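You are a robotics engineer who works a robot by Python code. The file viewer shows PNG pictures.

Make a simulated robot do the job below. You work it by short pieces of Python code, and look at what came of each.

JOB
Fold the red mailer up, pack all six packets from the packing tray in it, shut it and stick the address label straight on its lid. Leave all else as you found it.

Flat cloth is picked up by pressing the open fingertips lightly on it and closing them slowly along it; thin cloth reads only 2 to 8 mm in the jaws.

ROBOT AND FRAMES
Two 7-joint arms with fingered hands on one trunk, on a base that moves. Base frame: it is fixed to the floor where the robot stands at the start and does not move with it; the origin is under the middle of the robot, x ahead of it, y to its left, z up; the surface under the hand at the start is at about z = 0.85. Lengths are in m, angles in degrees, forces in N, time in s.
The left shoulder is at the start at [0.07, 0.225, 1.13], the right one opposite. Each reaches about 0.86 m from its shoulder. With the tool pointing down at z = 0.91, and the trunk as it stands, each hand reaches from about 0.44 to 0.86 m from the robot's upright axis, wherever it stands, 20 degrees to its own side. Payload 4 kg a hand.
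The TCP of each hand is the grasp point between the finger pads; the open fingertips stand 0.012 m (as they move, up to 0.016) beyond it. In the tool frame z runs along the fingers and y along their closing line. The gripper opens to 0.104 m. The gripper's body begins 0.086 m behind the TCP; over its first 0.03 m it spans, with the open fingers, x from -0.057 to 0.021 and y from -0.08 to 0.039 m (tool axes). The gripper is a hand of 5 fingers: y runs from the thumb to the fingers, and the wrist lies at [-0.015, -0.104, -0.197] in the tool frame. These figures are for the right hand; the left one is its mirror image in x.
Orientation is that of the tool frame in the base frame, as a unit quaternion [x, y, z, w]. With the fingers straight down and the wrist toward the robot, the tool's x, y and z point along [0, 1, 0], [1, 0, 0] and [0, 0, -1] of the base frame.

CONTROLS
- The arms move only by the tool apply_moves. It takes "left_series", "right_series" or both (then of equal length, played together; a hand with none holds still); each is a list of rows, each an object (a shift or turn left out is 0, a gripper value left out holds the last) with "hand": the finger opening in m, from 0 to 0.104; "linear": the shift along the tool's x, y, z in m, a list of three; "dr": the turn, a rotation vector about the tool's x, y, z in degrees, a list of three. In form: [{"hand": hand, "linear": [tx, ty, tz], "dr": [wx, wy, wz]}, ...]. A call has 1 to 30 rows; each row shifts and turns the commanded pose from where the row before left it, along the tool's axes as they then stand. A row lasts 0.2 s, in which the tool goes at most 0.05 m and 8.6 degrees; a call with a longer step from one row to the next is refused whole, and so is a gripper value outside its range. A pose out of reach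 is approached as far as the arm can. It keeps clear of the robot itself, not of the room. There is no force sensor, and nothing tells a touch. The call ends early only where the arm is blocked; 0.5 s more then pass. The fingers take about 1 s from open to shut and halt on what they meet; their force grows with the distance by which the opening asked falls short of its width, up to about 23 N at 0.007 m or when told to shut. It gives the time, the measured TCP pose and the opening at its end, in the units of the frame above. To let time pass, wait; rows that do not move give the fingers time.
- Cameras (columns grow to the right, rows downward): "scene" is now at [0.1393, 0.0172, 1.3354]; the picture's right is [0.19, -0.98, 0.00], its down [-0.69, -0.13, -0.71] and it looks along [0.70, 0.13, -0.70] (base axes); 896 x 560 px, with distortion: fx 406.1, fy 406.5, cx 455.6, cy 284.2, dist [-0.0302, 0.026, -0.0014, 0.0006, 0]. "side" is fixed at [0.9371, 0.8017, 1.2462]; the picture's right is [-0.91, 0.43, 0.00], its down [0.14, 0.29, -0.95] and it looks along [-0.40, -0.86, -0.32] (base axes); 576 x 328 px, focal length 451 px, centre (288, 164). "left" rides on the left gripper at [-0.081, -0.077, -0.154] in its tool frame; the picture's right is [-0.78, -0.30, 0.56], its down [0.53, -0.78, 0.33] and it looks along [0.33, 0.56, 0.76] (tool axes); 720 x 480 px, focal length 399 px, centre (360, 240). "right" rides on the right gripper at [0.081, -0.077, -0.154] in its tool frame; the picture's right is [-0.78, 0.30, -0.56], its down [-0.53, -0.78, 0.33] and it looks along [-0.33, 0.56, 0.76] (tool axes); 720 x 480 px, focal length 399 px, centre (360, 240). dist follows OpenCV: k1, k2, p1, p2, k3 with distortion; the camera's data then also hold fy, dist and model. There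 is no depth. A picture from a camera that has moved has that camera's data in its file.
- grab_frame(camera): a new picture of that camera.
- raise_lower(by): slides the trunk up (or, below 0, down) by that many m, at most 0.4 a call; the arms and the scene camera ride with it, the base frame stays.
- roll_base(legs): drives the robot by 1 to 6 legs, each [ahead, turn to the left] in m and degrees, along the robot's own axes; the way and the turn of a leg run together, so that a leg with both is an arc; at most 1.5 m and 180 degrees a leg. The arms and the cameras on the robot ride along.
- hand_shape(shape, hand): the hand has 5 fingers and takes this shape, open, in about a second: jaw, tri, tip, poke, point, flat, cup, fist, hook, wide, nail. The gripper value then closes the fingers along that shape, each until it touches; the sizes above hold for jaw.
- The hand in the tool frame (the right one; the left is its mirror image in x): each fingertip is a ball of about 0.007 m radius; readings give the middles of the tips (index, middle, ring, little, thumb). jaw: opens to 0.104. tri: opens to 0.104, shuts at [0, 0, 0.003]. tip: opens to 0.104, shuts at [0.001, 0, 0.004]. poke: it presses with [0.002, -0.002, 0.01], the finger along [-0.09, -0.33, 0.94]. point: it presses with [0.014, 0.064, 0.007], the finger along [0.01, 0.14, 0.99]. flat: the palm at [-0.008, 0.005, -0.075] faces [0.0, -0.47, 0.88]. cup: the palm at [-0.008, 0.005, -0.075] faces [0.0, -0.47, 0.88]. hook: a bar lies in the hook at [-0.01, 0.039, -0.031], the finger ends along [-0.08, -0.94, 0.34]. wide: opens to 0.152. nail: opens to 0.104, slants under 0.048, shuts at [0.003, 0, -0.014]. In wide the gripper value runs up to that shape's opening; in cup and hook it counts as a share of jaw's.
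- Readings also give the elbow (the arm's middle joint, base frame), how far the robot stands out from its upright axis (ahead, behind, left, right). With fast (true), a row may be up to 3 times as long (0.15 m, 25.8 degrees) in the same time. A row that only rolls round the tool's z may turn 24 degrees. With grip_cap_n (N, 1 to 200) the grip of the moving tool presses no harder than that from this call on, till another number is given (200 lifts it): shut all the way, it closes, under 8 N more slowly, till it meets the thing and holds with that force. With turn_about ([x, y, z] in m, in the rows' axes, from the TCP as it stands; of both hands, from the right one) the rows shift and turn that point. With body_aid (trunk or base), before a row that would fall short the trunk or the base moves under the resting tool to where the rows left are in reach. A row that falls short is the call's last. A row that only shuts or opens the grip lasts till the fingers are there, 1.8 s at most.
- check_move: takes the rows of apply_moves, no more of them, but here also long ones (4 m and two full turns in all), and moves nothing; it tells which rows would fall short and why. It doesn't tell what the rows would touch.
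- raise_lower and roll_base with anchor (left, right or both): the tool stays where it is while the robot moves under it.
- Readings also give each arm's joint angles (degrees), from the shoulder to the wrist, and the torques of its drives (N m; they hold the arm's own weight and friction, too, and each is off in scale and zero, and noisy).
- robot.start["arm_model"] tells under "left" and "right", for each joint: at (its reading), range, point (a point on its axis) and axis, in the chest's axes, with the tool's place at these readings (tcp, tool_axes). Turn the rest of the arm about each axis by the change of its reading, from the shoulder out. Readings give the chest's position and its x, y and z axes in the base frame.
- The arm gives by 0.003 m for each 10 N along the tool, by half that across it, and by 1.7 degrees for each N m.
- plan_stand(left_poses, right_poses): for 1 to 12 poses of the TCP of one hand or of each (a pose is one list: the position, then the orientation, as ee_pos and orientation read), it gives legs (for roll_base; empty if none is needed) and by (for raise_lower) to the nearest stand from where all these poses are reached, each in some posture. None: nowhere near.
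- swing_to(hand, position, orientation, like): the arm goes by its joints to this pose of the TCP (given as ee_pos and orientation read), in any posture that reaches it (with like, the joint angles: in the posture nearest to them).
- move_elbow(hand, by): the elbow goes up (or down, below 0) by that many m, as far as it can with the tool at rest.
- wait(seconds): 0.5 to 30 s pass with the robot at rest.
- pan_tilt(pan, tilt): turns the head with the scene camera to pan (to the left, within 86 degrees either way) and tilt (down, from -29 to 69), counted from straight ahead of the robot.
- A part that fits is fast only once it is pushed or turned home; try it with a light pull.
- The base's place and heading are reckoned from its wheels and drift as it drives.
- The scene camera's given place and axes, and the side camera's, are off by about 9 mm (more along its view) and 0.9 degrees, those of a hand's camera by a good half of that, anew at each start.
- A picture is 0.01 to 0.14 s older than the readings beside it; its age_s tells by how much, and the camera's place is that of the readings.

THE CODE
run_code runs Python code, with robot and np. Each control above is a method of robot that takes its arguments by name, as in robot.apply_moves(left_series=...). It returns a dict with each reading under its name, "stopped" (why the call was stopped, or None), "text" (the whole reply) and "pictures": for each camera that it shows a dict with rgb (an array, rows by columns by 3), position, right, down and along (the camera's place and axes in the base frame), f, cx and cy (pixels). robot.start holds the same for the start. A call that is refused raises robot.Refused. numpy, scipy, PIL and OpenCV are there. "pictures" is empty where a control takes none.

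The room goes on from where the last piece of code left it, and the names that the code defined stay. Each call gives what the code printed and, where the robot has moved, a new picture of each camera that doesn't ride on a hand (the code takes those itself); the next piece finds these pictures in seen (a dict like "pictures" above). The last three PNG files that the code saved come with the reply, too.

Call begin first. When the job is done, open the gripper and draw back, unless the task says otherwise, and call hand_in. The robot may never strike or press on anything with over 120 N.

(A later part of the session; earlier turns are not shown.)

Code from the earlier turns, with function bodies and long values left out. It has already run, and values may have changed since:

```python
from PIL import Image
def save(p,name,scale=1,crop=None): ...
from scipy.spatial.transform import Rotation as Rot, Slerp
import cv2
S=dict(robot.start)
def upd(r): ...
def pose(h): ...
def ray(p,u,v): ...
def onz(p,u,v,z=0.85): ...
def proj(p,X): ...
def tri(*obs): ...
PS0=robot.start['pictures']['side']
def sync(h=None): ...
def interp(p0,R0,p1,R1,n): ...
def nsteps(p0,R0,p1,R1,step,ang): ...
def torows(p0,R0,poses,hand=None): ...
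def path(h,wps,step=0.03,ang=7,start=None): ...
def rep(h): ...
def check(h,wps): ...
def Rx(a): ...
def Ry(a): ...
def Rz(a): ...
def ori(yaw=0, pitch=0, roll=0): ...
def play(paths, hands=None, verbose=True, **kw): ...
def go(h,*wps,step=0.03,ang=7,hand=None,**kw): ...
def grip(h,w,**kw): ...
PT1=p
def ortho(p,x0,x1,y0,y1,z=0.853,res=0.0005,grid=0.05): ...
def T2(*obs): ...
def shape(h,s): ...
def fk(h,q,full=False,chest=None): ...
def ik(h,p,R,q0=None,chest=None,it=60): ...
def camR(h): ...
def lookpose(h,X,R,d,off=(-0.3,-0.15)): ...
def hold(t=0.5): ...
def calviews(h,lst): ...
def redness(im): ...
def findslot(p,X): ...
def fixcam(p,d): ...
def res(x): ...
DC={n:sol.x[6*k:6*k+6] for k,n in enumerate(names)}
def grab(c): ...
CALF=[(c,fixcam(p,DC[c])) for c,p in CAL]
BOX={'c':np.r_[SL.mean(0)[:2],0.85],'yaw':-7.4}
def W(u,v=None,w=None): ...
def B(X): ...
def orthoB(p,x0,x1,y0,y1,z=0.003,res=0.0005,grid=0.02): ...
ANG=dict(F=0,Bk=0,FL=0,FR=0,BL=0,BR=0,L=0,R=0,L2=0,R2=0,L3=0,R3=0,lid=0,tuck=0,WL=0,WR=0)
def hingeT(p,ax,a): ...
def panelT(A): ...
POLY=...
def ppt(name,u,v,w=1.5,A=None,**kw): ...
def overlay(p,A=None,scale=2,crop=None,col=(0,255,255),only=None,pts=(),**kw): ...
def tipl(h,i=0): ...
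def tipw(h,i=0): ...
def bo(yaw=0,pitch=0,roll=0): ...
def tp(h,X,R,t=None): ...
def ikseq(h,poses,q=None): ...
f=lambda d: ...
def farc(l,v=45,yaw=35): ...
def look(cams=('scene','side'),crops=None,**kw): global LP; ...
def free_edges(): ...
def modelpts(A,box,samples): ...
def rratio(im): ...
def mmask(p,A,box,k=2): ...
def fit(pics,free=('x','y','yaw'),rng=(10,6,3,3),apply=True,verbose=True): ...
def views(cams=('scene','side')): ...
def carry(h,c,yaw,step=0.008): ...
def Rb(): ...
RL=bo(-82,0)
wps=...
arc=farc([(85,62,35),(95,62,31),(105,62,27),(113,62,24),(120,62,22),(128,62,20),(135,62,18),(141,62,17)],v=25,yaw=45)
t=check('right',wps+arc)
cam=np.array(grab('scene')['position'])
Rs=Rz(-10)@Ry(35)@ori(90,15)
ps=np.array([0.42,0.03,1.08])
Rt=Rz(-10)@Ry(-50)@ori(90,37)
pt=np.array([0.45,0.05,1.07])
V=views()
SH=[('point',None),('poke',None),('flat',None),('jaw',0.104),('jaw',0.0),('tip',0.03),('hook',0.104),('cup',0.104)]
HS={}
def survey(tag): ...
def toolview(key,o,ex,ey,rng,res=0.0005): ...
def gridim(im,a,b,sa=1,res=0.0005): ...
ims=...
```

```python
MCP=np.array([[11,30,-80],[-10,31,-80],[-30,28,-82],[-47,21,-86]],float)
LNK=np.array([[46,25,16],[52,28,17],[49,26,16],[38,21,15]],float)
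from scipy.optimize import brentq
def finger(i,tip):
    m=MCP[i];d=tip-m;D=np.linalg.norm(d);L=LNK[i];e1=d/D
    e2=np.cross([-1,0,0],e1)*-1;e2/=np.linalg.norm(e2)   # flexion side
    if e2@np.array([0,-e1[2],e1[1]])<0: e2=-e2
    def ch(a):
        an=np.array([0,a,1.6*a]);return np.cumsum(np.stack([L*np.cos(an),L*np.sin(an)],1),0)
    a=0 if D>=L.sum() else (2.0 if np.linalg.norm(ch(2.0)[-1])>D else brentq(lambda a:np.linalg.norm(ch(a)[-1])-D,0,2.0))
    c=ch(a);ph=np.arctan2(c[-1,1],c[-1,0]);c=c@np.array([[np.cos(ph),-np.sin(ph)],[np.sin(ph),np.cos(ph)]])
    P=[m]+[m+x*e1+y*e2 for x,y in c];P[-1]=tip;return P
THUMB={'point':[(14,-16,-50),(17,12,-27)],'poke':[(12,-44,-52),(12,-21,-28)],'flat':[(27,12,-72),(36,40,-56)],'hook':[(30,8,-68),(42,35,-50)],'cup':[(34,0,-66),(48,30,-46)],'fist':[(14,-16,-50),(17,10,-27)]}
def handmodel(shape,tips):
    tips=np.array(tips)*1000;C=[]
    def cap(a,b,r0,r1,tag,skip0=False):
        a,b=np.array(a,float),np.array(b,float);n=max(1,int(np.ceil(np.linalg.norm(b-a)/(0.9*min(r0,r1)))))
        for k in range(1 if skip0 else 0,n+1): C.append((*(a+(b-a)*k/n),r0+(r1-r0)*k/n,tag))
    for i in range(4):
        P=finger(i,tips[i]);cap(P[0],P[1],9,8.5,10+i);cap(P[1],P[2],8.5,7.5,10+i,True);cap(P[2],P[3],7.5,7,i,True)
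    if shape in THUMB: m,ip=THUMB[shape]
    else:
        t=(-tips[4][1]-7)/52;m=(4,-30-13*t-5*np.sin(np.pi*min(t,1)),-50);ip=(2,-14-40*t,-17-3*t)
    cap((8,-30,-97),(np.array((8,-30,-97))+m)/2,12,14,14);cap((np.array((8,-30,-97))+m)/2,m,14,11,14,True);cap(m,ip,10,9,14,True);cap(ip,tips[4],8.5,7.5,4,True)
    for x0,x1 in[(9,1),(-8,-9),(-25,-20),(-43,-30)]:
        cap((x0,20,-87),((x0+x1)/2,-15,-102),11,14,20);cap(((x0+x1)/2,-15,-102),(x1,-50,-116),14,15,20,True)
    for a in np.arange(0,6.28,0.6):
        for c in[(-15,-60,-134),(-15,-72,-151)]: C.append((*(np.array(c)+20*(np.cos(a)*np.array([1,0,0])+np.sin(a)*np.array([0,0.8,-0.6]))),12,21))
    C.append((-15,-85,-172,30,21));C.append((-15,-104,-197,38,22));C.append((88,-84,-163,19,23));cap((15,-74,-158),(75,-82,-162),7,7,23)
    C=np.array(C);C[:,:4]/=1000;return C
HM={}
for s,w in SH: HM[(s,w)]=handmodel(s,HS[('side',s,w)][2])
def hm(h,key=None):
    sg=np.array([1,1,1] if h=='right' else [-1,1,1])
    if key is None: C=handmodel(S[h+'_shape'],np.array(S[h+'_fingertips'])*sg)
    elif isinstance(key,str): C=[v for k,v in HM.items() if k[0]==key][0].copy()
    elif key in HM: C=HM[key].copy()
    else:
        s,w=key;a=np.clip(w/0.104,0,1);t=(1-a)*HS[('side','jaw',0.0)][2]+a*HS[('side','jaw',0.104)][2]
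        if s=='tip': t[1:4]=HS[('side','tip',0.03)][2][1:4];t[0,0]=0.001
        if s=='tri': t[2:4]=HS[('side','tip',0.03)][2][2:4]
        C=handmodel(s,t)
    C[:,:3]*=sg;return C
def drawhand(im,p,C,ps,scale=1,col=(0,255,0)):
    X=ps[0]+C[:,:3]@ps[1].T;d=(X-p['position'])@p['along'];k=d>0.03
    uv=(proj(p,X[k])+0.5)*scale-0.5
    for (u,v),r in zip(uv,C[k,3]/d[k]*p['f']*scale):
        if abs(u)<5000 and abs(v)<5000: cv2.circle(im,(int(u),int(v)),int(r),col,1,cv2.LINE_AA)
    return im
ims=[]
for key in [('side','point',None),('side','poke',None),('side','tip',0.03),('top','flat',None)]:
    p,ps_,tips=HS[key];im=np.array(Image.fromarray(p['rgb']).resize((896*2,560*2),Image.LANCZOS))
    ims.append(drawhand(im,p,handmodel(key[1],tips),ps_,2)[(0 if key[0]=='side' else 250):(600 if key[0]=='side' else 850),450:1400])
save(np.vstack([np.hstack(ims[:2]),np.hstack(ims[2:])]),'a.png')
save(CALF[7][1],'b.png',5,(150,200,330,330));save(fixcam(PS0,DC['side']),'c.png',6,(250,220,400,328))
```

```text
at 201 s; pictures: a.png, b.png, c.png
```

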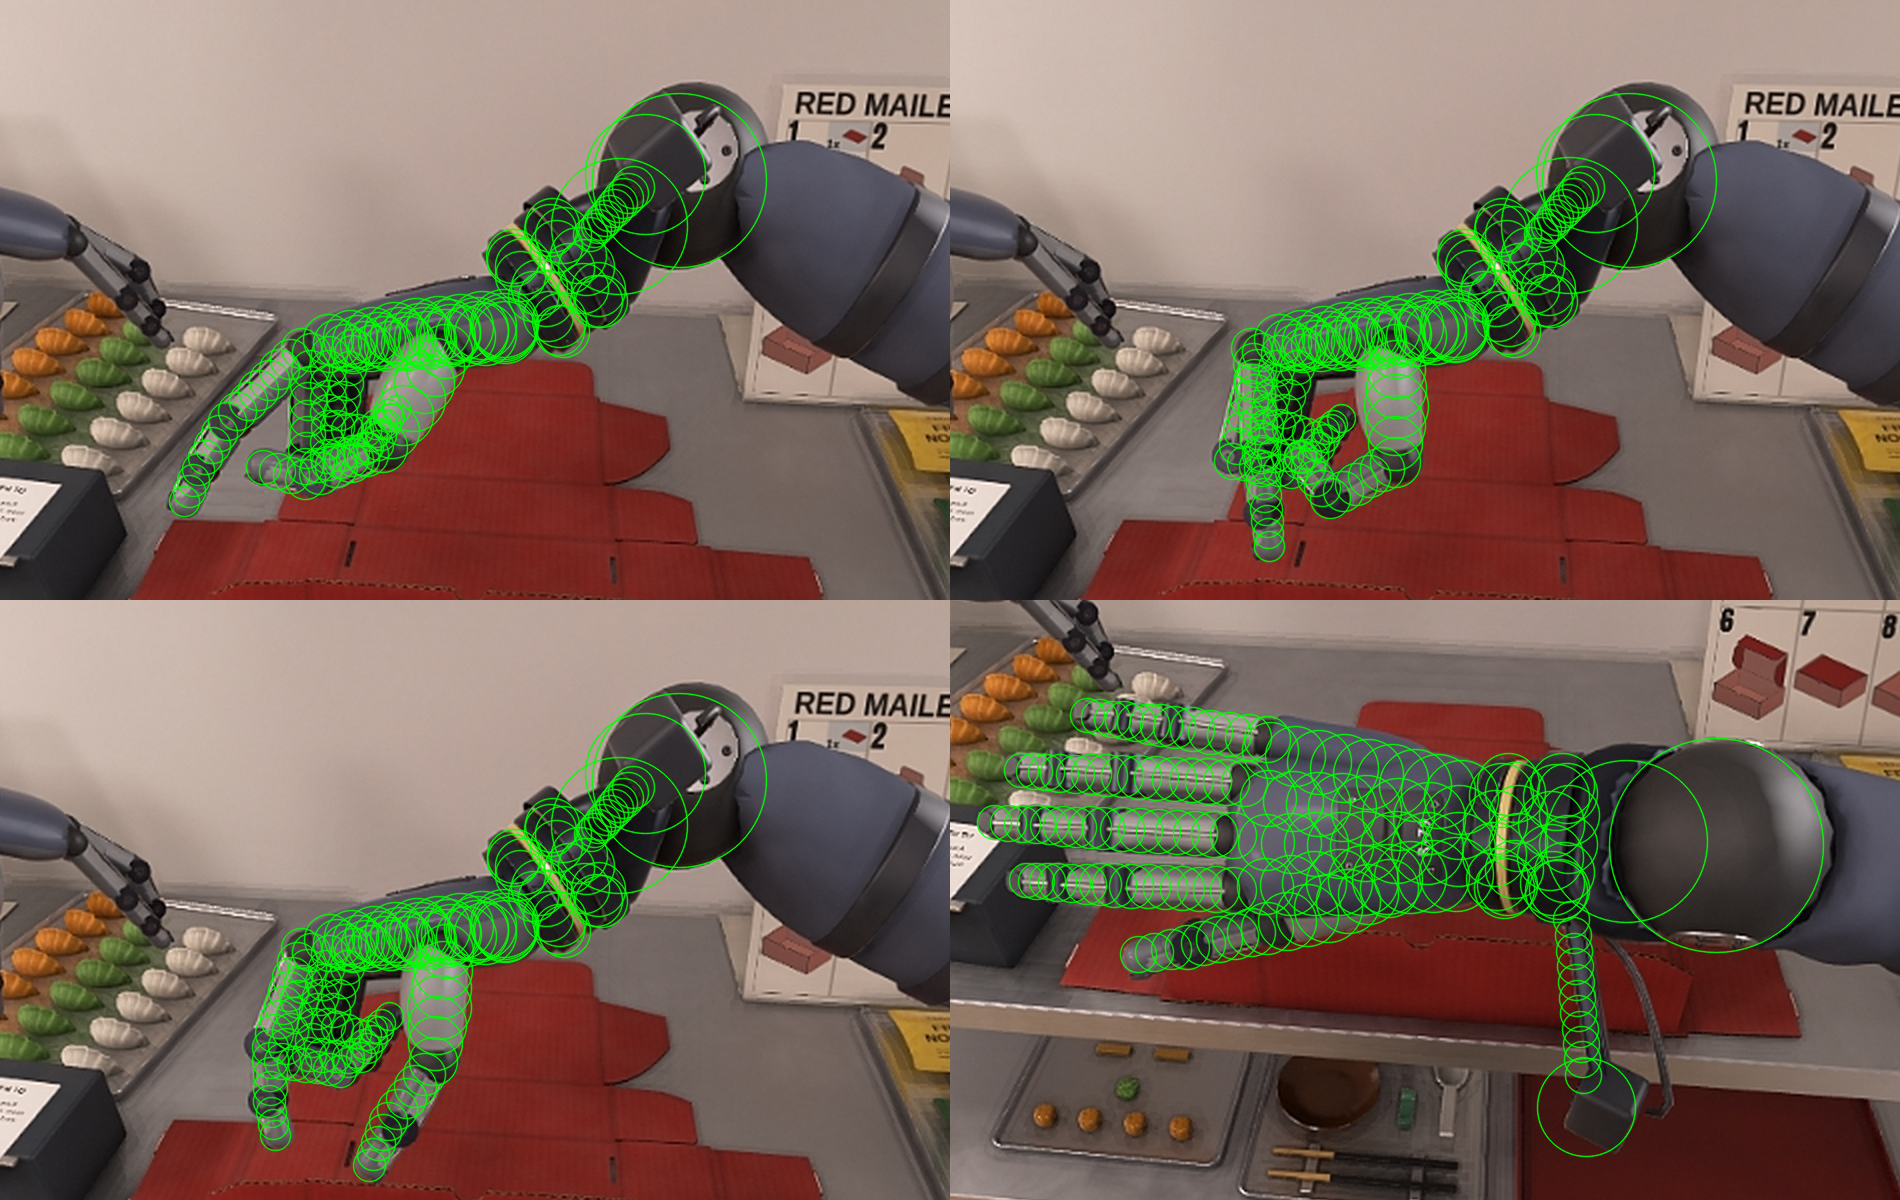

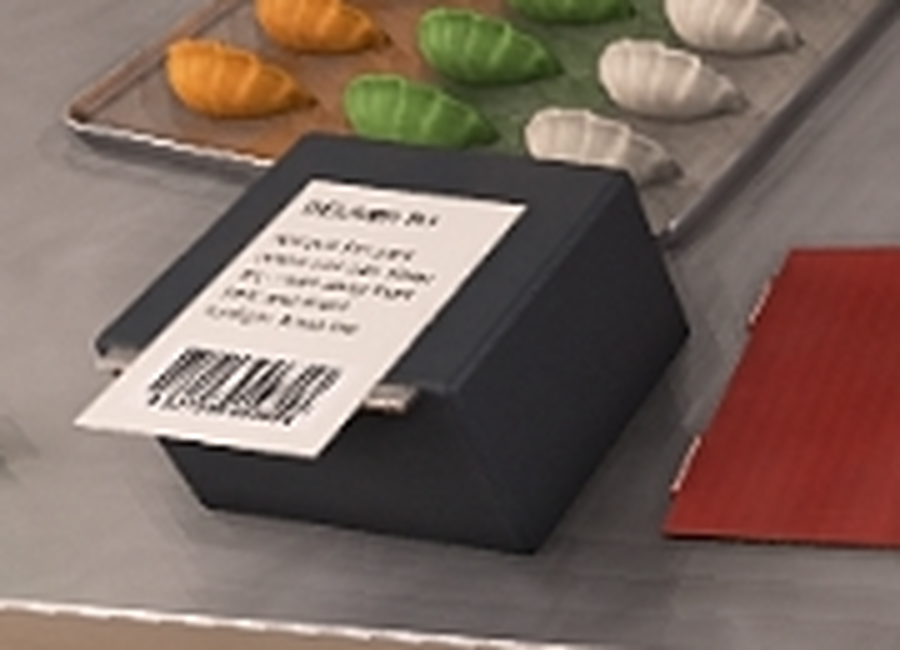

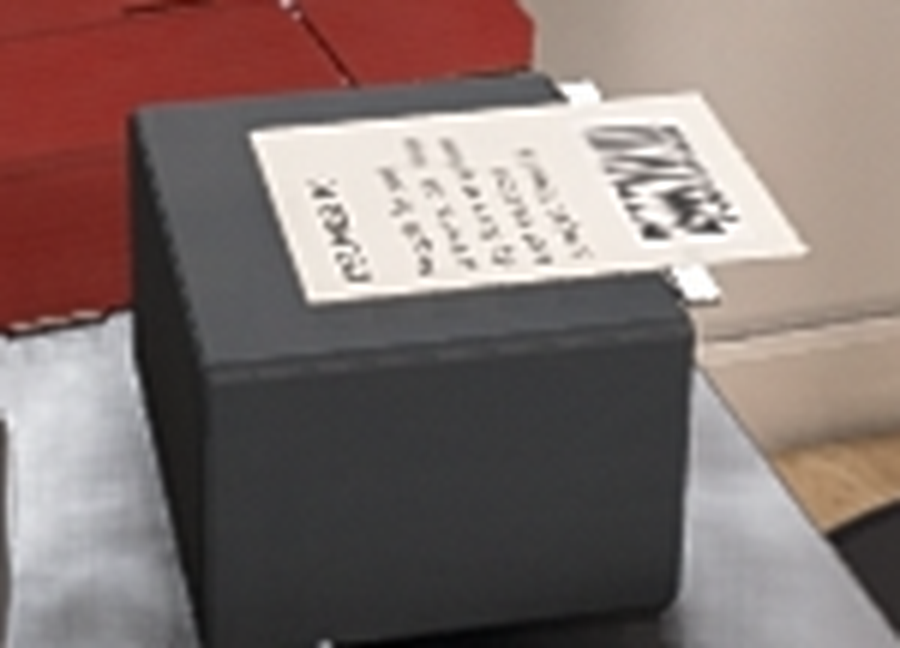

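```python
PSc=CALF[7][1];PSd=fixcam(PS0,DC['side'])
def cs(u,v,k,x0,y0): return ((u+0.5)/k-0.5+x0,(v+0.5)/k-0.5+y0)
LAB=[]
for n,a,b in [('lab farR',(527,205),(249,131)),('lab farL',(311,181),(309,303)),('lab nearL',(75,423),(808,250)),('lab nearR',(319,457),(697,92)),('pr farR',(628,170),(133,108)),('pr farL',(305,133),(207,372)),('pr nearL',(95,345),(690,320)),('pr nearR',(455,392),(547,73))]:
    X,e=tri((PSc,*cs(*a,5,150,200)),(PSd,*cs(*b,6,250,220)));print(n,X,e)
    if n.startswith('lab'):LAB.append(X)
for n,uv in dict(trayFL=(724,362),trayBL=(656,204),trayBR=(806,208),cardL=(598,198),cardR=(808,207),tabBack=(500,148),gyFR=(284,247),gyBR=(365,156),gyFL=(164,224),edge1=(100,321),edge2=(800,368)).items(): print(n,onz(PSc,*uv,0.86 if n[:2] in('tr','gy') else 0.85))
print('cardtop',tri((PSc,617,41),(PSd,43,70)),tri((PSc,851,43),(PSd,77,51)))
P1f=CALF[23][1]
print('trayFR',onz(P1f,692,343,0.86),'sill',tri((P1f,608,163),(PSd,151,62)))
```

```text
lab farR [0.6765 0.2649 0.9258] [0.0006, 0.0006]
lab farL [0.6972 0.3391 0.9252] [0.0009, 0.0009]
lab nearL [0.5861 0.3689 0.9256] [0.0001, 0.0001]
lab nearR [0.5657 0.2949 0.9253] [0.0002, 0.0002]
pr farR [0.6958 0.238  0.9234] [0.0009, 0.0009]
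pr farL [0.7272 0.3513 0.9235] [0.0012, 0.0012]
pr nearL [0.6237 0.3786 0.9232] [0.001, 0.001]
pr nearR [0.5919 0.2657 0.9229] [0.0002, 0.0002]
trayFL [ 0.4257 -0.4054  0.86  ]
trayBL [ 0.8086 -0.4839  0.86  ]
trayBR [ 0.7648 -0.7807  0.86  ]
cardL [ 0.8565 -0.3798  0.85  ]
cardR [ 0.7811 -0.8038  0.85  ]
tabBack [ 1.1049 -0.2101  0.85  ]
gyFR [0.739  0.2517 0.86  ]
gyBR [1.0754 0.1273 0.86  ]
gyFL [0.8337 0.5018 0.86  ]
edge1 [0.5941 0.505  0.85  ]
edge2 [ 0.4123 -0.5129  0.85  ]
cardtop (array([ 0.993 , -0.3998,  1.1163]), [0.0021, 0.0021]) (array([ 0.9094, -0.8025,  1.1203]), [0.0046, 0.0046])
trayFR [ 0.3775 -0.665   0.86  ] sill (array([ 0.6959, -0.7401,  1.0795]), [0.006, 0.006])
at 201 s; pictures: none, as the robot has not moved
```

```python
from scipy.spatial import ConvexHull
from scipy.optimize import minimize
def boxR(b=None):
    b=b or BOX;return Rz(b['yaw'])@Ry(-b.get('pitch',0))@Rx(b.get('roll',0))
def W(u,v=None,w=None,b=None):
    X=np.array(u,float) if v is None else np.array([u,v,w],float);return (b or BOX)['c']+X@boxR(b).T
def B(X,b=None): return (np.array(X)-(b or BOX)['c'])@boxR(b)
def prism(pl,z0,z1): return ConvexHull(np.array([(x,y,z) for x,y in pl for z in(z0,z1)])).equations
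TE0=np.array([0.4926,-0.06]);TN=np.array([np.cos(np.radians(-10.4)),np.sin(np.radians(-10.4))]);TT=np.array([-TN[1],TN[0]])
OBST={'printer':prism([(0.697,0.237),(0.729,0.352),(0.584,0.39),(0.555,0.274)],0.84,0.927),
 'tray':prism([(0.4257,-0.4054),(0.8086,-0.4839),(0.7648,-0.7807),(0.3775,-0.665)],0.84,0.874),
 'gyoza':prism([(0.739,0.2517),(1.0754,0.1273),(1.17,0.38),(0.8337,0.5018)],0.84,0.885),
 'card':ConvexHull(np.array([(0.8565,-0.378,0.85),(0.781,-0.80,0.85),(0.99,-0.398,1.12),(0.91,-0.81,1.12),(1.05,-0.41,0.85),(0.97,-0.83,0.85)])).equations,
 'table':prism([TE0+TT*1.0,TE0-TT*0.7,TE0-TT*0.7+TN*0.65,TE0+TT*1.0+TN*0.65],0.822,0.85),
 'sill':prism([(0.70,-0.735),(-0.2,-0.57),(-0.2,-0.9),(0.70,-0.9)],1.03,1.085)}
def pdist(X,pl):
    pl=np.array(pl,float);a=pl;b=np.roll(pl,-1,0);e=b-a
    d=X[:,None,:2]-a[None];t=np.clip((d*e).sum(2)/(e*e).sum(1),0,1)
    dd=np.linalg.norm(d-t[...,None]*e,axis=2).min(1);cr=e[:,0]*d[...,1]-e[:,1]*d[...,0]
    dd[(cr>=0).all(1)|(cr<=0).all(1)]=0
    return np.hypot(dd,X[:,2]-1.5)-1.5
def spheres(h,ps,C,arm=None):
    X=ps[0]+C[:,:3]@ps[1].T;r=C[:,3];tag=C[:,4]
    if arm is not None:
        F=np.array([arm[5]+(arm[3]-arm[5])*t for t in np.linspace(0.12,1,8)]);X=np.vstack([X,F]);r=np.r_[r,np.full(8,0.043)];tag=np.r_[tag,np.full(8,30)]
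    return X,r,tag
def clear(X,r,tag,A=None,b=None,allow=(),other=None,T=None):
    T=T or panelT(A or ANG);Xb=B(X,b)*1000;out={}
    for n,pl in POLY.items():
        Xp=(Xb-T[n][:3,3])@T[n][:3,:3];out[n]=pdist(Xp,pl)-r*1000
    for n,E in OBST.items(): out[n]=((X@E[:,:3].T+E[:,3]).max(1)-r)*1000
    if other is not None: out['other']=(np.linalg.norm(X[:,None]-other[0][None],axis=2)-other[1][None]-r[:,None]).min(1)*1000
    for n,tg in allow: out[n]=np.where(np.isin(tag,tg),99,out[n])
    return out
NM={0:'idx',1:'mid',2:'ring',3:'lit',4:'thb',10:'idxP',11:'midP',12:'ringP',13:'litP',14:'thbP',20:'palm',21:'flange',22:'wrist',23:'cam',30:'arm'}
def cstr(o,tag,lim=12):
    l=sorted([(v.min(),n,NM[int(tag[v.argmin()])]) for n,v in o.items()]);return ' '.join('%s/%s:%.0f'%(n,t,d) for d,n,t in l if d<lim)
def now(h): 
    q=S[h+'_joint angles'];return spheres(h,pose(h),hm(h),fk(h,q,True)[2])
def audit(h,poses,key=None,As=None,bs=None,allow=(),other=None,lim=12,q=None,every=1,chest=None):
    C=hm(h,key);q=q if q is not None else S[h+'_joint angles']
    for i,ps in enumerate(poses):
        q,e,pts=ik(h,*ps,q,chest=chest);X,r,tag=spheres(h,ps,C,pts)
        o=clear(X,r,tag,As[i] if isinstance(As,list) else As,bs[i] if isinstance(bs,list) else bs,allow,other)
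        s=cstr(o,tag,lim)
        if i%every==0 or e>0.002: print(i,ps[0].round(3),'IK %.0f'%(e*1000) if e>0.001 else '',q.round(0).astype(int),s)
    return q
def Aw(**kw): A=dict(ANG);A.update(kw);return A
def optR(h,C,tipl_,X0,R0,A=None,b=None,allow=(),other=None,margin=12,wR=0.02,chest=None,Rprev=None,wP=0.0,reach=(0.25,0.585),starts=None):
    T=panelT(A or ANG);c=np.array(S['chest position'] if chest is None else chest);sh=c+[0.07,0.225 if h=='left' else -0.225,0]
    wl=np.array([-0.015 if h=='right' else 0.015,-0.104,-0.197])
    def f(x):
        R=Rot.from_rotvec(x).as_matrix()@R0;p=X0-R@tipl_
        X,r,tag=spheres(h,(p,R),C);o=clear(X,r,tag,None,b,allow,other,T)
        cost=0
        for n,v in o.items():
            mg=np.where(tag>=21,margin*2,margin) if n in POLY or n=='table' else margin*2
            cost+=np.maximum(0,mg-v).max()**2
        d=np.linalg.norm(p+R@wl-sh);cost+=(max(0,d-reach[1])*1000)**2+(max(0,reach[0]-d)*1000)**2
        cost+=wR*np.degrees(np.linalg.norm(x))**2
        if Rprev is not None: cost+=wP*np.degrees(Rot.from_matrix(R@Rprev.T).magnitude())**2
        return cost
    best=None
    for x0 in (starts or [np.zeros(3)]):
        s=minimize(f,x0,method='Nelder-Mead',options=dict(initial_simplex=np.vstack([x0,x0+0.2*np.eye(3)]),xatol=0.005,fatol=0.3,maxfev=250))
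        if best is None or s.fun<best.fun: best=s
    R=Rot.from_rotvec(best.x).as_matrix()@R0
    return (X0-R@tipl_,R),best.fun
def tilted(c,yaw,pitch):
    b={'c':np.r_[c,0.85],'yaw':yaw};ue=-(np.array(c)-TE0)@TN;E=W(ue,0,0,b)
    b['pitch']=pitch;b['c']=E-boxR(b)@np.array([ue,0,0]);return b,ue
cT=np.array([0.590,-0.061])-TN*0.078
bT,ue=tilted(cT,-10.5,18);print(cT,ue,bT)
import time;t0=time.time()
Cf=hm('right','flat');tf=HS[('side','flat',None)][2];print(tf)
def frame(z,y):
    z=np.array(z,float);z/=np.linalg.norm(z);y=np.array(y,float);y-=z*(y@z);y/=np.linalg.norm(y);return np.stack([np.cross(y,z),y,z],1)
def pp(name,u,v,w,A,b): return W((panelT(A)[name]@np.array([u,v,w,1]))[:3]/1000,b=b)
def pR(name,A,b): return boxR(b)@panelT(A)[name][:3,:3]
# palm-facing flat hand: hand axis d=(0,.75,.66) along +v, palm normal along panel normal
Rloc=frame((0,1,0),(0,0,-1))@Rx(48)
print(Rloc@np.array([0,.75,.66]),Rloc@np.array([0,-.66,.75]))
```

```text
[ 0.5133 -0.0469] -0.01798038040247431 {'c': array([ 0.5124, -0.0468,  0.8556]), 'yaw': -10.5, 'pitch': 18}
[[ 0.0118  0.0969 -0.0246]
 [-0.0102  0.1064 -0.0202]
 [-0.0322  0.0977 -0.0234]
 [-0.0541  0.076  -0.0358]
 [ 0.0406  0.0565 -0.0472]]
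[ 0.      0.999  -0.0114] [0.     0.0114 0.999 ]
at 201 s; pictures: none, as the robot has not moved
```

```python
b0={'c':np.r_[cT,0.85],'yaw':-10.5}
def lidcase(key,fi,u,v,states,tilt0,ip0=0,chest=None,verbose=True):
    C=hm('right',key);tl=HS[('side',)+key][2][fi];out=[];Rprev=None
    for th,b in states:
        A=Aw(Bk=th,F=95);Rp=pR('lid',A,b)
        R0=Rp@Rz(ip0)@frame((0,1,0),(0,0,-1))@Rx(tilt0)
        ps,c=optR('right',C,tl,pp('lid',u,v,-7,A,b),R0,A,b,allow=[('lid',[0,1,2,3]),('WR',[0,1,2,3])],margin=8,wR=0.01,chest=chest)
        out.append(ps)
    audit('right',out,key,[Aw(Bk=th,F=95) for th,b in states],[b for _,b in states],lim=16,q=[40,40,-40,90,-60,-30,-60],chest=chest)
    return out
bT2,_=tilted(cT,-10.5,22)
st=[(-7,bT2),(35,b0),(60,b0),(90,b0),(130,b0)]
for key,fi,tilt in[(('jaw',0.104),1,25),(('flat',None),1,48),(('hook',0.104),1,40)]:
    print(key);o=lidcase(key,fi,215,-88,st,tilt)
```

```text
('jaw', 0.104)
0 [ 0.689 -0.208  0.961]  [  78   44 -110   58 -153  -57   51] lid/ring:-0 WR/idx:5 BR/palm:9 Bk/litP:14 tray/wrist:16
1 [ 0.666 -0.202  0.969]  [  77   44 -106   56 -157  -62   33] lid/ring:-0 WR/idx:5 BR/litP:13
2 [ 0.615 -0.194  1.006]  [  84   46 -110   59 -163  -70   16] lid/ring:-0 WR/lit:6
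3 [ 0.532 -0.178  1.01 ]  [  90   59 -114   84 -163  -58  -17] lid/ring:-0 WR/lit:6
4 [ 0.44  -0.161  0.951]  [  84   69 -114  103 -163  -49  -67] lid/ring:-0 WR/lit:6 FR/thb:10
('flat', None)
0 [ 0.693 -0.221  1.011]  [ 46  30 -17  56 -58  73 -80] WR/idxP:-9 lid/ring:-6
1 [ 0.654 -0.212  1.018]  [ 42  31 -14  61 -58  76 -98] WR/idxP:-9 lid/ring:-6
2 [ 0.562 -0.218  1.003]  [  41   25   -6   54  -53   98 -150] lid/idx:-4 WR/idx:-4 tray/arm:4 Bk/lit:5 BR/lit:7
3 [ 0.51  -0.22   1.032]  [  63   35  -35   55  -56  114 -161] lid/mid:0 WR/ring:1
4 [ 0.432 -0.219  0.936] IK 84 [  31   27    2   99  -75  114 -171] lid/mid:0 WR/idx:3
('hook', 0.104)
0 [ 0.699 -0.189  0.95 ]  [  73   41 -104   55 -151  -56   50] lid/lit:-8 WR/lit:-2 tray/arm:5 BR/palm:6 Bk/lit:11 table/wrist:14
1 [ 0.679 -0.184  0.96 ]  [  71   41 -100   54 -154  -59   34] lid/lit:-6 WR/lit:-3 tray/arm:2 BR/palm:7 Bk/lit:11 table/wrist:14
2 [ 0.624 -0.175  0.996]  [  72   43  -97   55 -162  -70   13] lid/lit:-6 WR/lit:-6 Bk/lit:13
3 [ 0.544 -0.161  1.   ]  [  87   51 -112   73 -163  -67  -26] lid/ring:-1 WR/lit:2
4 [ 0.456 -0.144  0.95 ]  [  93   62 -122   98 -163  -52  -73] lid/ring:-1 WR/lit:1
at 201 s; pictures: none, as the robot has not moved
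```

```python
go('right',((0.48,-0.05,1.08),ori(75,20)),((0.52,-0.36,1.04),ori(50,20)))
shape('right','jaw');grip('right',0.104)
V=views();fit(V,('x','y','yaw','F'))
RL=Rb()@Ry(14)@ori(-88,0)
wps=[(W(-0.02,0.02,0.14),bo(-80,0)),(W(-0.035,0.0,0.10),RL),(W(-0.045,0.0,0.024),RL)]
audit('left',path('left',wps,0.04,10),lim=15)
```

```text
right at [ 0.5191 -0.3581  1.0402] err [-0.0009  0.0019  0.0002] ang 0.3 w 0.0599 q [71.0, 83.5, -59.5, 98.5, 125.7, -56.1, -43.5]
right w 0.0992
fit n [225, 183] med 0.43 c [ 0.5908 -0.0609  0.85  ] yaw -10.61 {'F': np.float64(98.6)}
0 [0.63  0.171 1.042]  [ 82  39 -57  77  95 -77 -26] 
1 [0.621 0.136 1.033]  [ 81  36 -58  78  95 -78 -27] 
2 [0.612 0.101 1.025]  [ 81  32 -59  78  95 -78 -28] 
3 [0.603 0.066 1.016]  [ 81  28 -61  77  95 -78 -30] 
4 [0.593 0.032 1.007]  [ 81  24 -62  76  95 -78 -32] 
5 [ 0.584 -0.003  0.999]  [ 81  19 -63  74  96 -79 -34] 
6 [ 0.575 -0.038  0.99 ]  [ 81  14 -64  70  96 -79 -37] 
7 [ 0.566 -0.046  0.97 ]  [ 80  10 -65  62 100 -84 -42] 
8 [ 0.556 -0.054  0.95 ]  [ 80   4 -65  52 104 -89 -47] 
9 [ 0.551 -0.054  0.912]  [ 76   5 -67  54 102 -86 -49] F/idxP:14
10 [ 0.547 -0.053  0.874]  [ 72   6 -68  54 101 -84 -50] base/ring:7 table/ring:10 F/idxP:14
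at 206 s; pictures: scene, side
```

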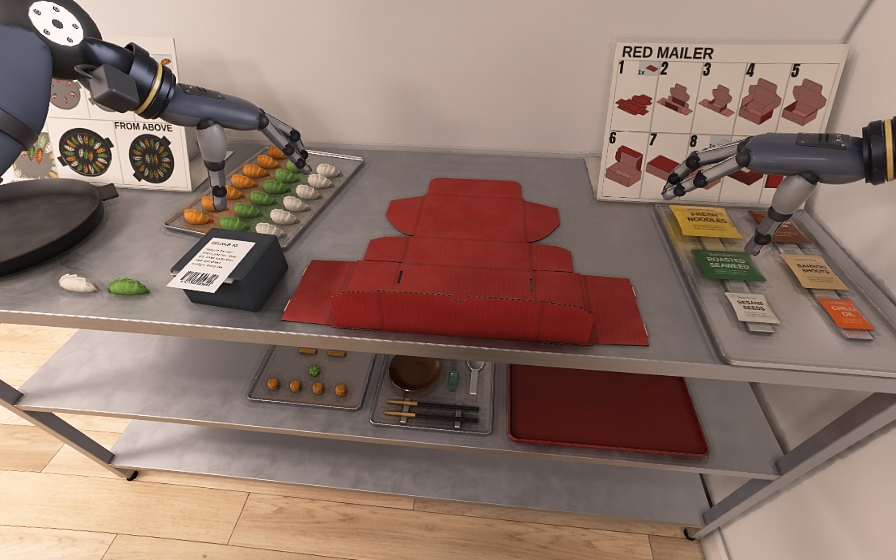

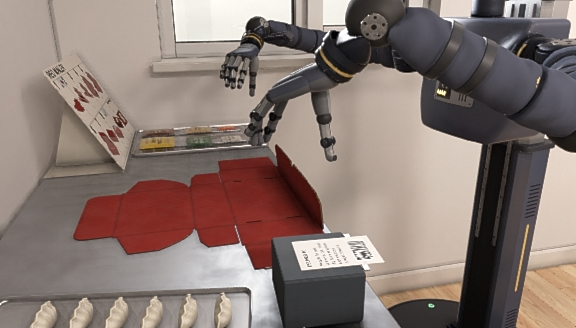

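```python
go('left',*wps)
go('left',(W(-0.066,0.0,0.024),RL),step=0.005)
carry('left',cT+TN*0.001,-10.5)
V=views(('scene','side'));fit(V,('x','y','yaw','F'),rng=(15,10,6,3))
print('edge u',-(BOX['c'][:2]-TE0)@TN,[B(tipw('left',i)) for i in (0,4)])
look()
```

```text
left at [ 0.5469 -0.0514  0.874 ] err [0.0004 0.0012 0.    ] ang 0.1 w 0.0997 q [71.5, 5.4, -66.1, 53.6, 99.1, -84.5, -51.0]
left at [ 0.5246 -0.0481  0.8756] err [-0.0013  0.0006  0.0016] ang 0.2 w 0.0997 q [69.4, 9.3, -66.0, 63.1, 98.4, -83.4, -46.0]
left at [ 0.4488 -0.0365  0.8758] err [-0.0006 -0.0014  0.0018] ang 0.2 w 0.0998 q [64.4, 18.5, -65.4, 87.4, 96.0, -80.8, -32.1]
fit n [171, 139] med 0.56 c [ 0.512  -0.0471  0.85  ] yaw -11.28 {'F': np.float64(93.0)}
edge u -0.016793343117433794 [array([-0.0683, -0.0609,  0.0248]), array([-0.0675,  0.0572,  0.0251])]
at 214 s; pictures: scene, side, a.png, b.png
```

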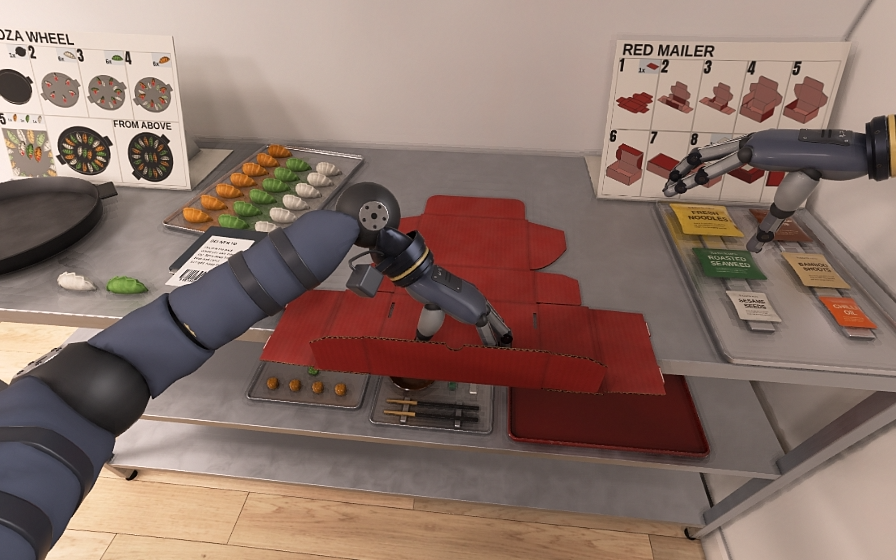

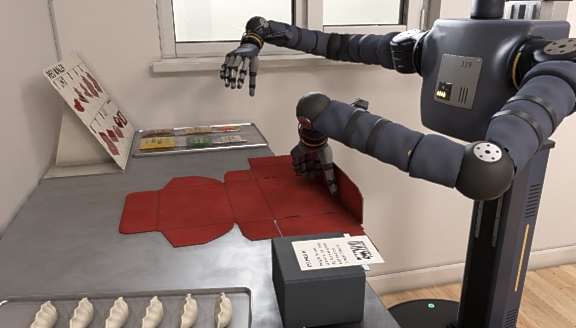

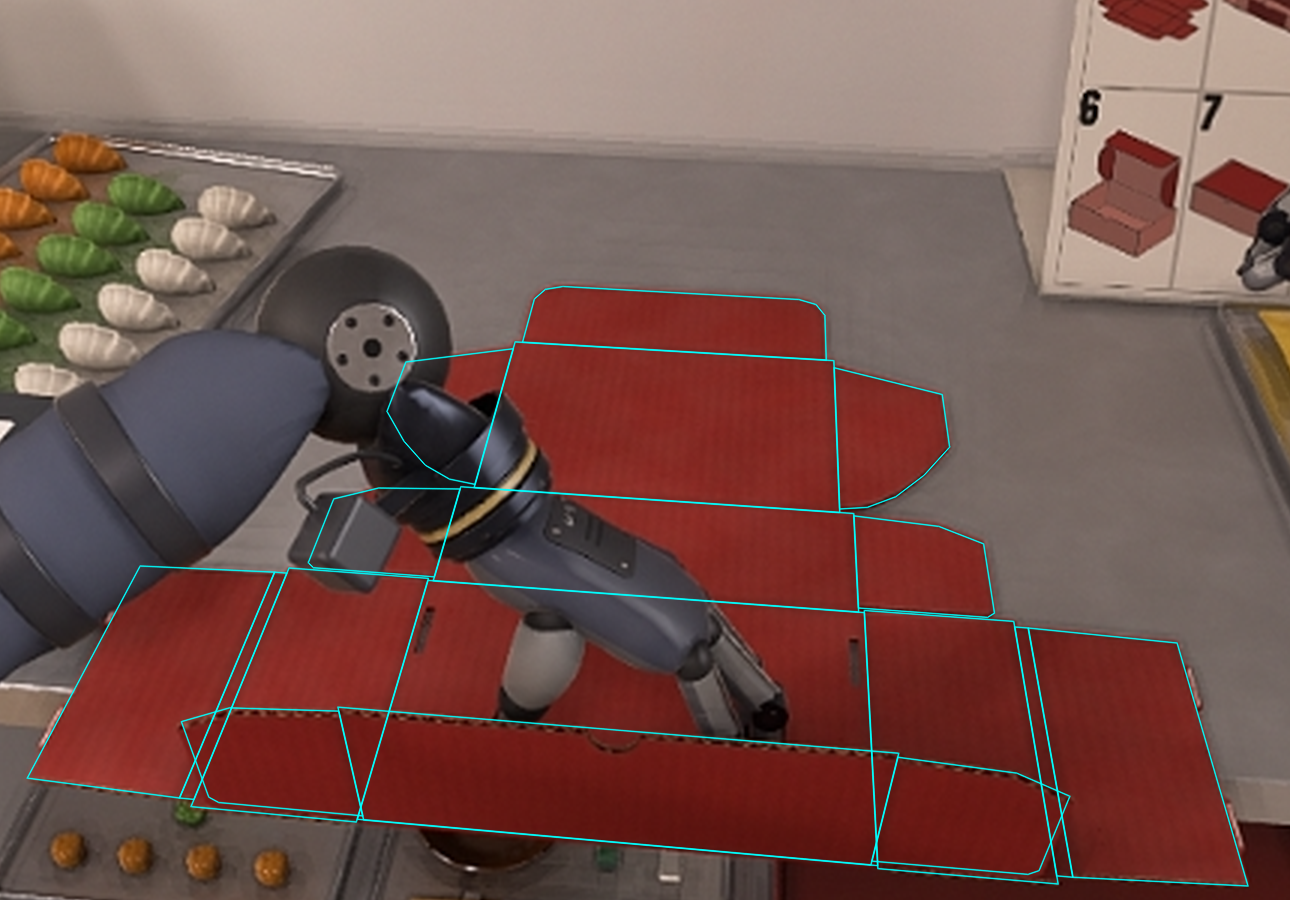

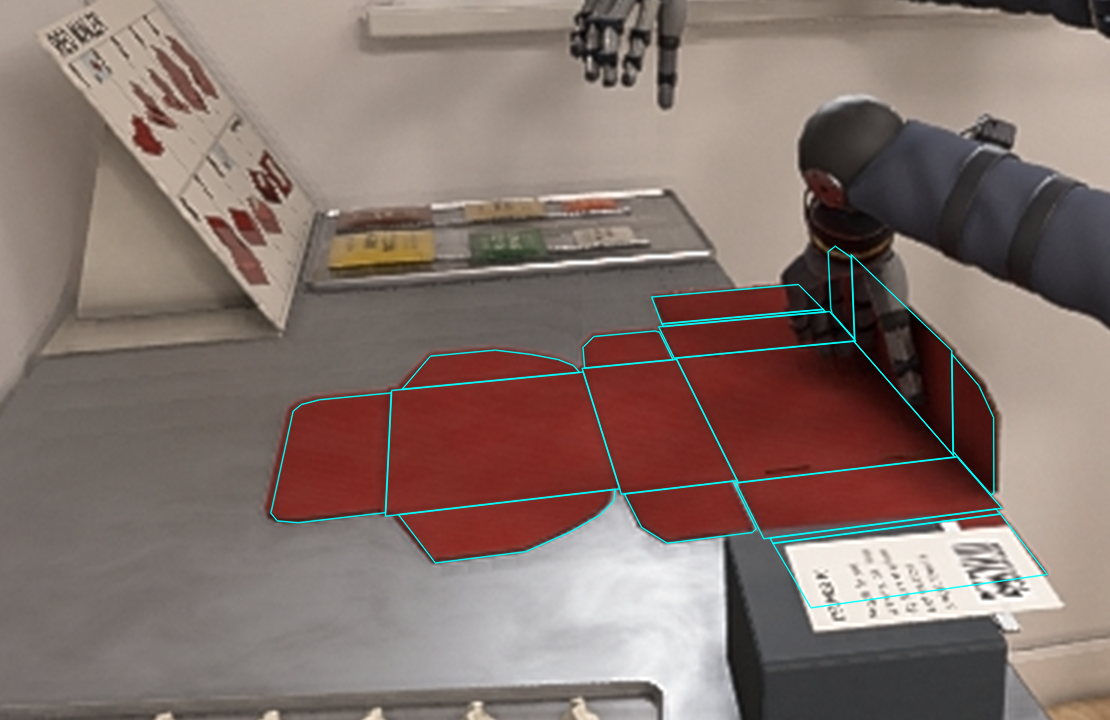

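```python
ANG['F']=95
b0=dict(BOX);bT,ue=tilted(BOX['c'][:2],BOX['yaw'],22)
o=lidcase(('jaw',0.104),1,215,-88,[(-7,bT),(60,b0),(125,b0)],25)
A_=Aw(Bk=-7);Rl=pR('lid',A_,bT).T@o[0][1];print(Rl)
for th,b,ps_ in zip((-7,60,125),(bT,b0,b0),o): print(pR('lid',Aw(Bk=th),b).T@ps_[1])
```

```text
0 [ 0.687 -0.211  0.96 ]  [  77   44 -109   56 -154  -59   52] lid/ring:-0 WR/idx:5 BR/litP:11 Bk/litP:15 tray/wrist:16
1 [ 0.612 -0.195  1.006]  [  83   47 -110   60 -163  -69   16] lid/ring:-0 WR/lit:6
2 [ 0.446 -0.162  0.962]  [  84   69 -113  102 -163  -48  -61] lid/ring:-0 WR/lit:6 FR/thb:16
[[ 0.9635 -0.0112  0.2675]
 [-0.2165  0.5554  0.8029]
 [-0.1576 -0.8315  0.5327]]
[[ 0.9635 -0.0112  0.2675]
 [-0.2165  0.5554  0.8029]
 [-0.1576 -0.8315  0.5327]]
[[ 0.9831 -0.1599  0.0895]
 [ 0.0238  0.5956  0.803 ]
 [-0.1817 -0.7872  0.5893]]
[[ 0.9832 -0.1582  0.0906]
 [ 0.0216  0.5944  0.8039]
 [-0.181  -0.7884  0.5879]]
at 214 s; pictures: none, as the robot has not moved
```

```python
Rl2=pR('lid',Aw(Bk=60),b0).T@o[1][1]
TJ=HS[('side','jaw',0.104)][2]
def fork(th,b=None,dv=0,dw=0,u=215,mix=None,lid=0):
    b=b or BOX;A=Aw(Bk=th,lid=lid);a=np.clip((th-10)/50,0,1) if mix is None else mix
    Rloc=Rl@Rot.from_rotvec(a*Rot.from_matrix(Rl.T@Rl2).as_rotvec()).as_matrix()
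    R=pR('lid',A,b)@Rloc;return (pp('lid',u,-88+dv,-7+dw,A,b)-R@TJ[1],R)
pre=fork(-7,bT,dv=-108,dw=-8)
wps=[(np.array([0.50,-0.30,1.05]),fork(120,b0)[1]),(np.array([0.57,-0.30,1.07]),fork(80,b0)[1]),(np.array([0.63,-0.31,1.05]),fork(45,b0)[1]),(pre[0]+[0,0,0.04],pre[1]),pre]
rest=[fork(-7,bT,dw=-8)]+[fork(t,b0) for t in (30,50,70,90,110,130)]
print(check('right',wps)[:400]);print(check('right',wps+rest)[:400])
q=audit('right',path('right',wps,0.04,10),lim=25,every=2)
```

```text
every row is in reach
right fingertips at the last pose, as now bent (base frame): [[0.692, -0.291, 0.908], [0.677, -0.282, 0.906], [0.661, -0.278, 0.903], [0.641, -0.288, 0.89], [0.65, -0.348, 1.003]]
every row is in reach
right fingertips at the last pose, as now bent (base frame): [[0.481, -0.133, 0.978], [0.489, -0.134, 0.963], [0.498, -0.138, 0.95], [0.512, -0.159, 0.943], [0.388, -0.187, 0.928]]
0 [ 0.516 -0.35   1.042]  [ 71  81 -60  94 131 -60 -41] 
2 [ 0.512 -0.336  1.044]  [ 70  77 -61  87 142 -66 -36] 
4 [ 0.507 -0.322  1.047]  [ 67  74 -62  81 154 -70 -31] 
6 [ 0.502 -0.307  1.049]  [ 59  71 -57  78 163 -73 -24] 
8 [ 0.518 -0.3    1.055]  [ 52  65 -48  74 162 -76  -7] 
10 [ 0.552 -0.3    1.065]  [ 58  60 -53  65 160 -79  12] 
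12 [ 0.585 -0.302  1.065]  [ 62  55 -57  56 161 -82  29] 
14 [ 0.615 -0.308  1.055]  [ 64  51 -60  48 163 -83  43] 
16 [ 0.639 -0.312  1.036]  [ 62  49 -59  45 163 -81  56] 
18 [ 0.658 -0.315  1.007]  [ 59  49 -58  47 163 -75  68] 
20 [ 0.668 -0.317  0.953]  [ 55  46 -58  41 163 -75  70] tray/wrist:8 table/midP:19
at 214 s; pictures: scene, side
```

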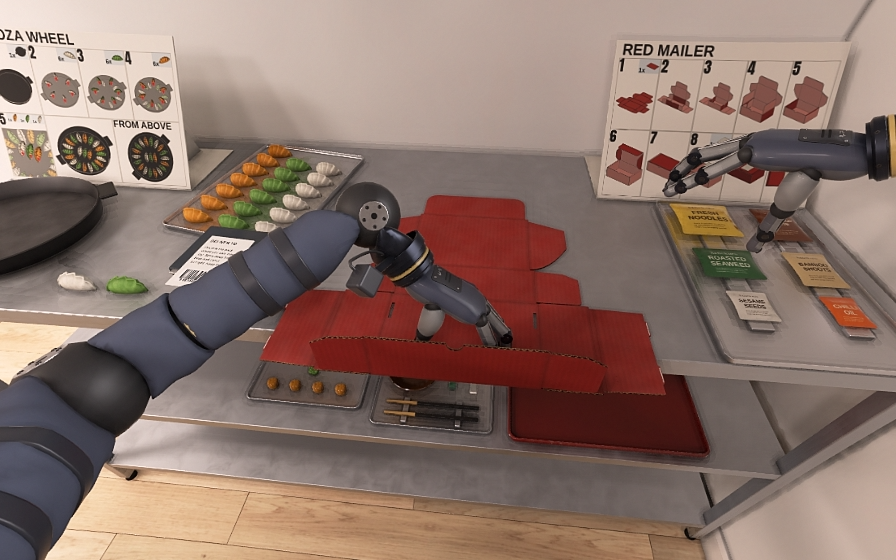

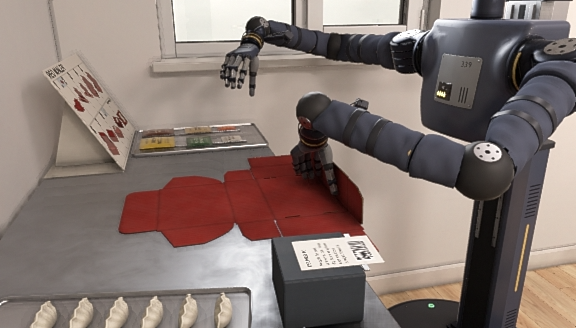

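```python
PT1f=fixcam(PT1,DC['right'])
save(PSc,'a.png',6,(640,190,896,370))
for a,b_ in [((541,454),(670,204)),((718,521),(727,206)),((725,694),(743,236)),((516,634),(685,233))]:
    print(tri((PT1f,a[0]/2-.25,a[1]/2-.25),(PSc,*b_)))
save(PSd,'b.png',8,(120,110,280,165))
```

```text
(array([ 0.7908, -0.501 ,  0.8708]), [0.0003, 0.0003])
(array([ 0.7798, -0.6159,  0.8655]), [0.0023, 0.0023])
(array([ 0.6761, -0.5855,  0.8722]), [0.0009, 0.0009])
(array([ 0.6956, -0.4824,  0.8716]), [0.0008, 0.0008])
at 214 s; pictures: a.png, b.png
```

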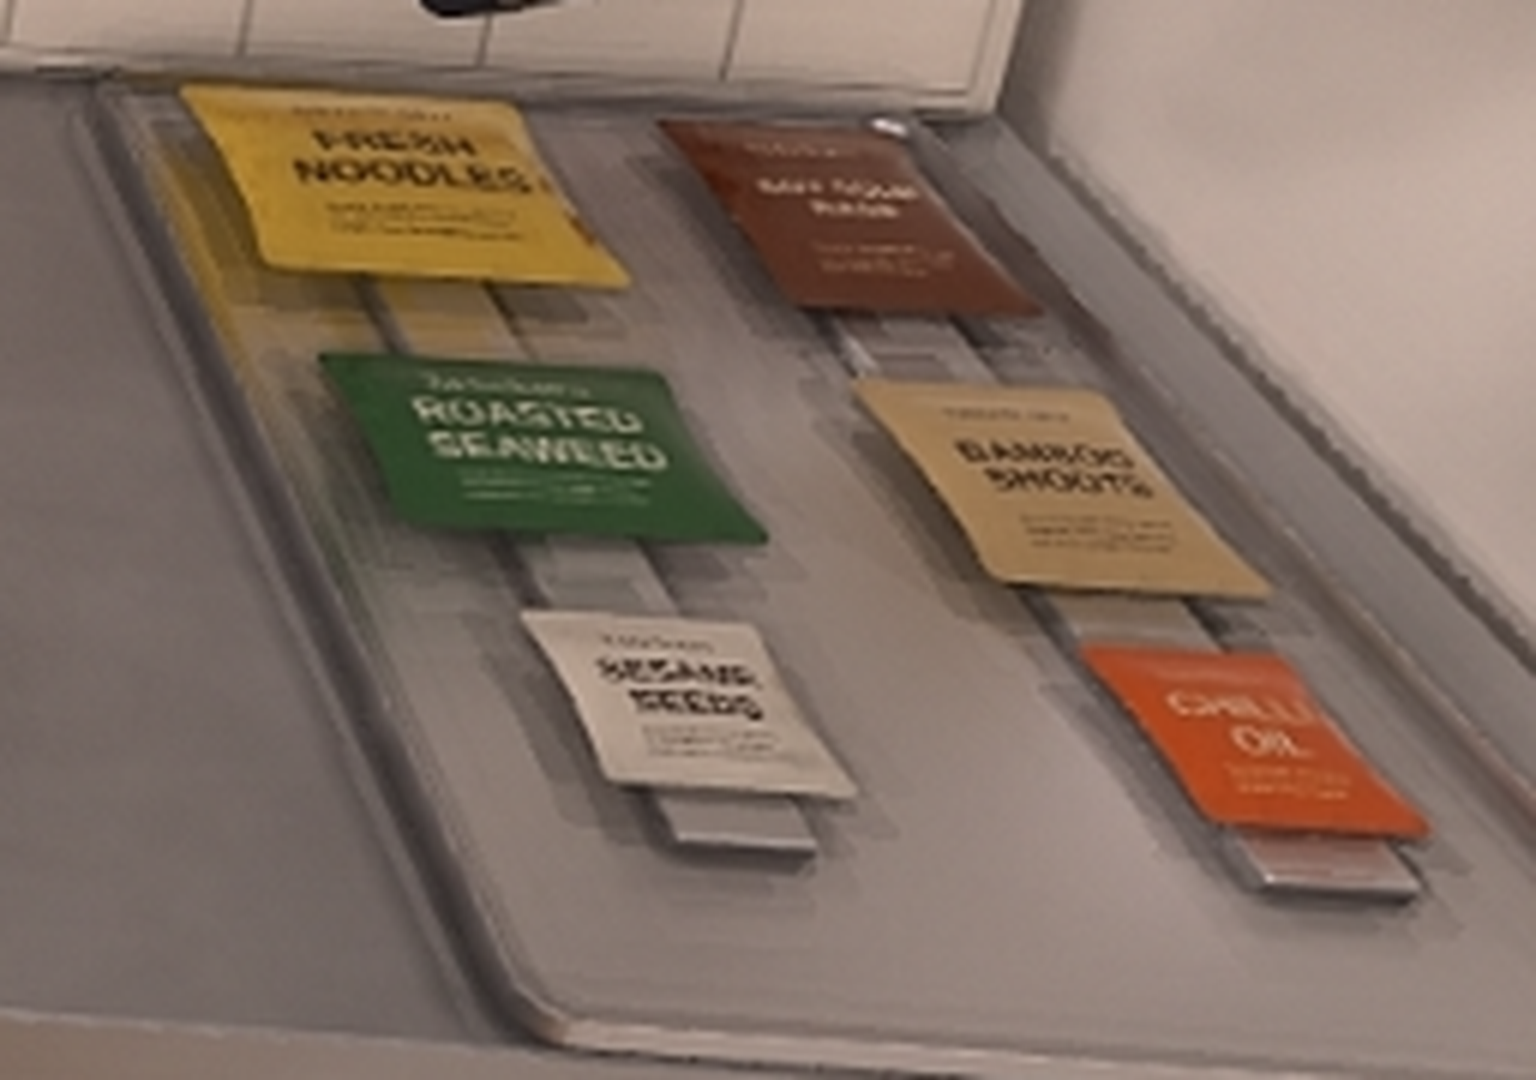

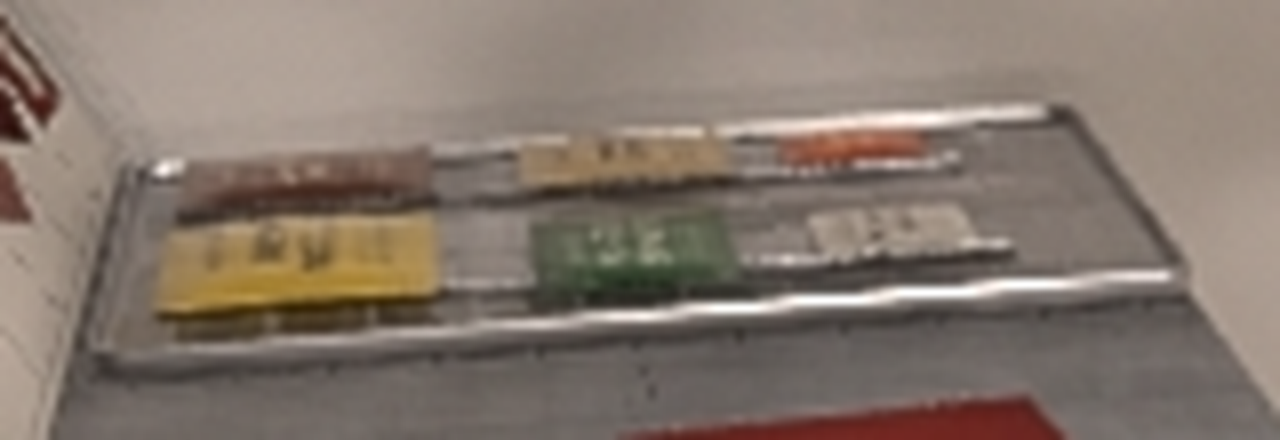

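```python
OBST['tray']=prism([(0.4257,-0.4054),(0.8086,-0.4839),(0.7648,-0.7807),(0.3775,-0.665)],0.84,0.884)
go('right',*wps[:3],(pre[0]+[0,0,0.05],pre[1]));print(S['right_elbow'])
RL=Rb()@Ry(4)@ori(-90,0)
go('left',(W(-0.04,0,0.035),RL),step=0.01,ang=4)
shape('left','tip');grip('left',0.104);print(S['left_fingertips'])
print(cstr(clear(*now('left')),now('left')[2],25))
```

```text
right at [ 0.6666 -0.3156  1.0034] err [-0.0012  0.0013  0.0007] ang 0.4 w 0.0991 q [48.4, 45.5, -33.2, 51.5, 142.7, -73.9, 84.5]
[0.2583, -0.4507, 0.9819]
left at [ 0.4729 -0.0397  0.8863] err [ 0.0001 -0.0004  0.0013] ang 0.3 w 0.0998 q [66.7, 19.1, -65.8, 89.2, 92.7, -77.6, -37.1]
left w 0.0977
[[-0.0014, 0.0583, 0.0024], [0.0088, -0.0038, -0.0466], [0.0254, -0.0076, -0.0554], [0.0362, -0.009, -0.0614], [0.0001, -0.0584, 0.0021]]
F/idxP:16 base/thb:23
at 222 s; pictures: scene, side
```

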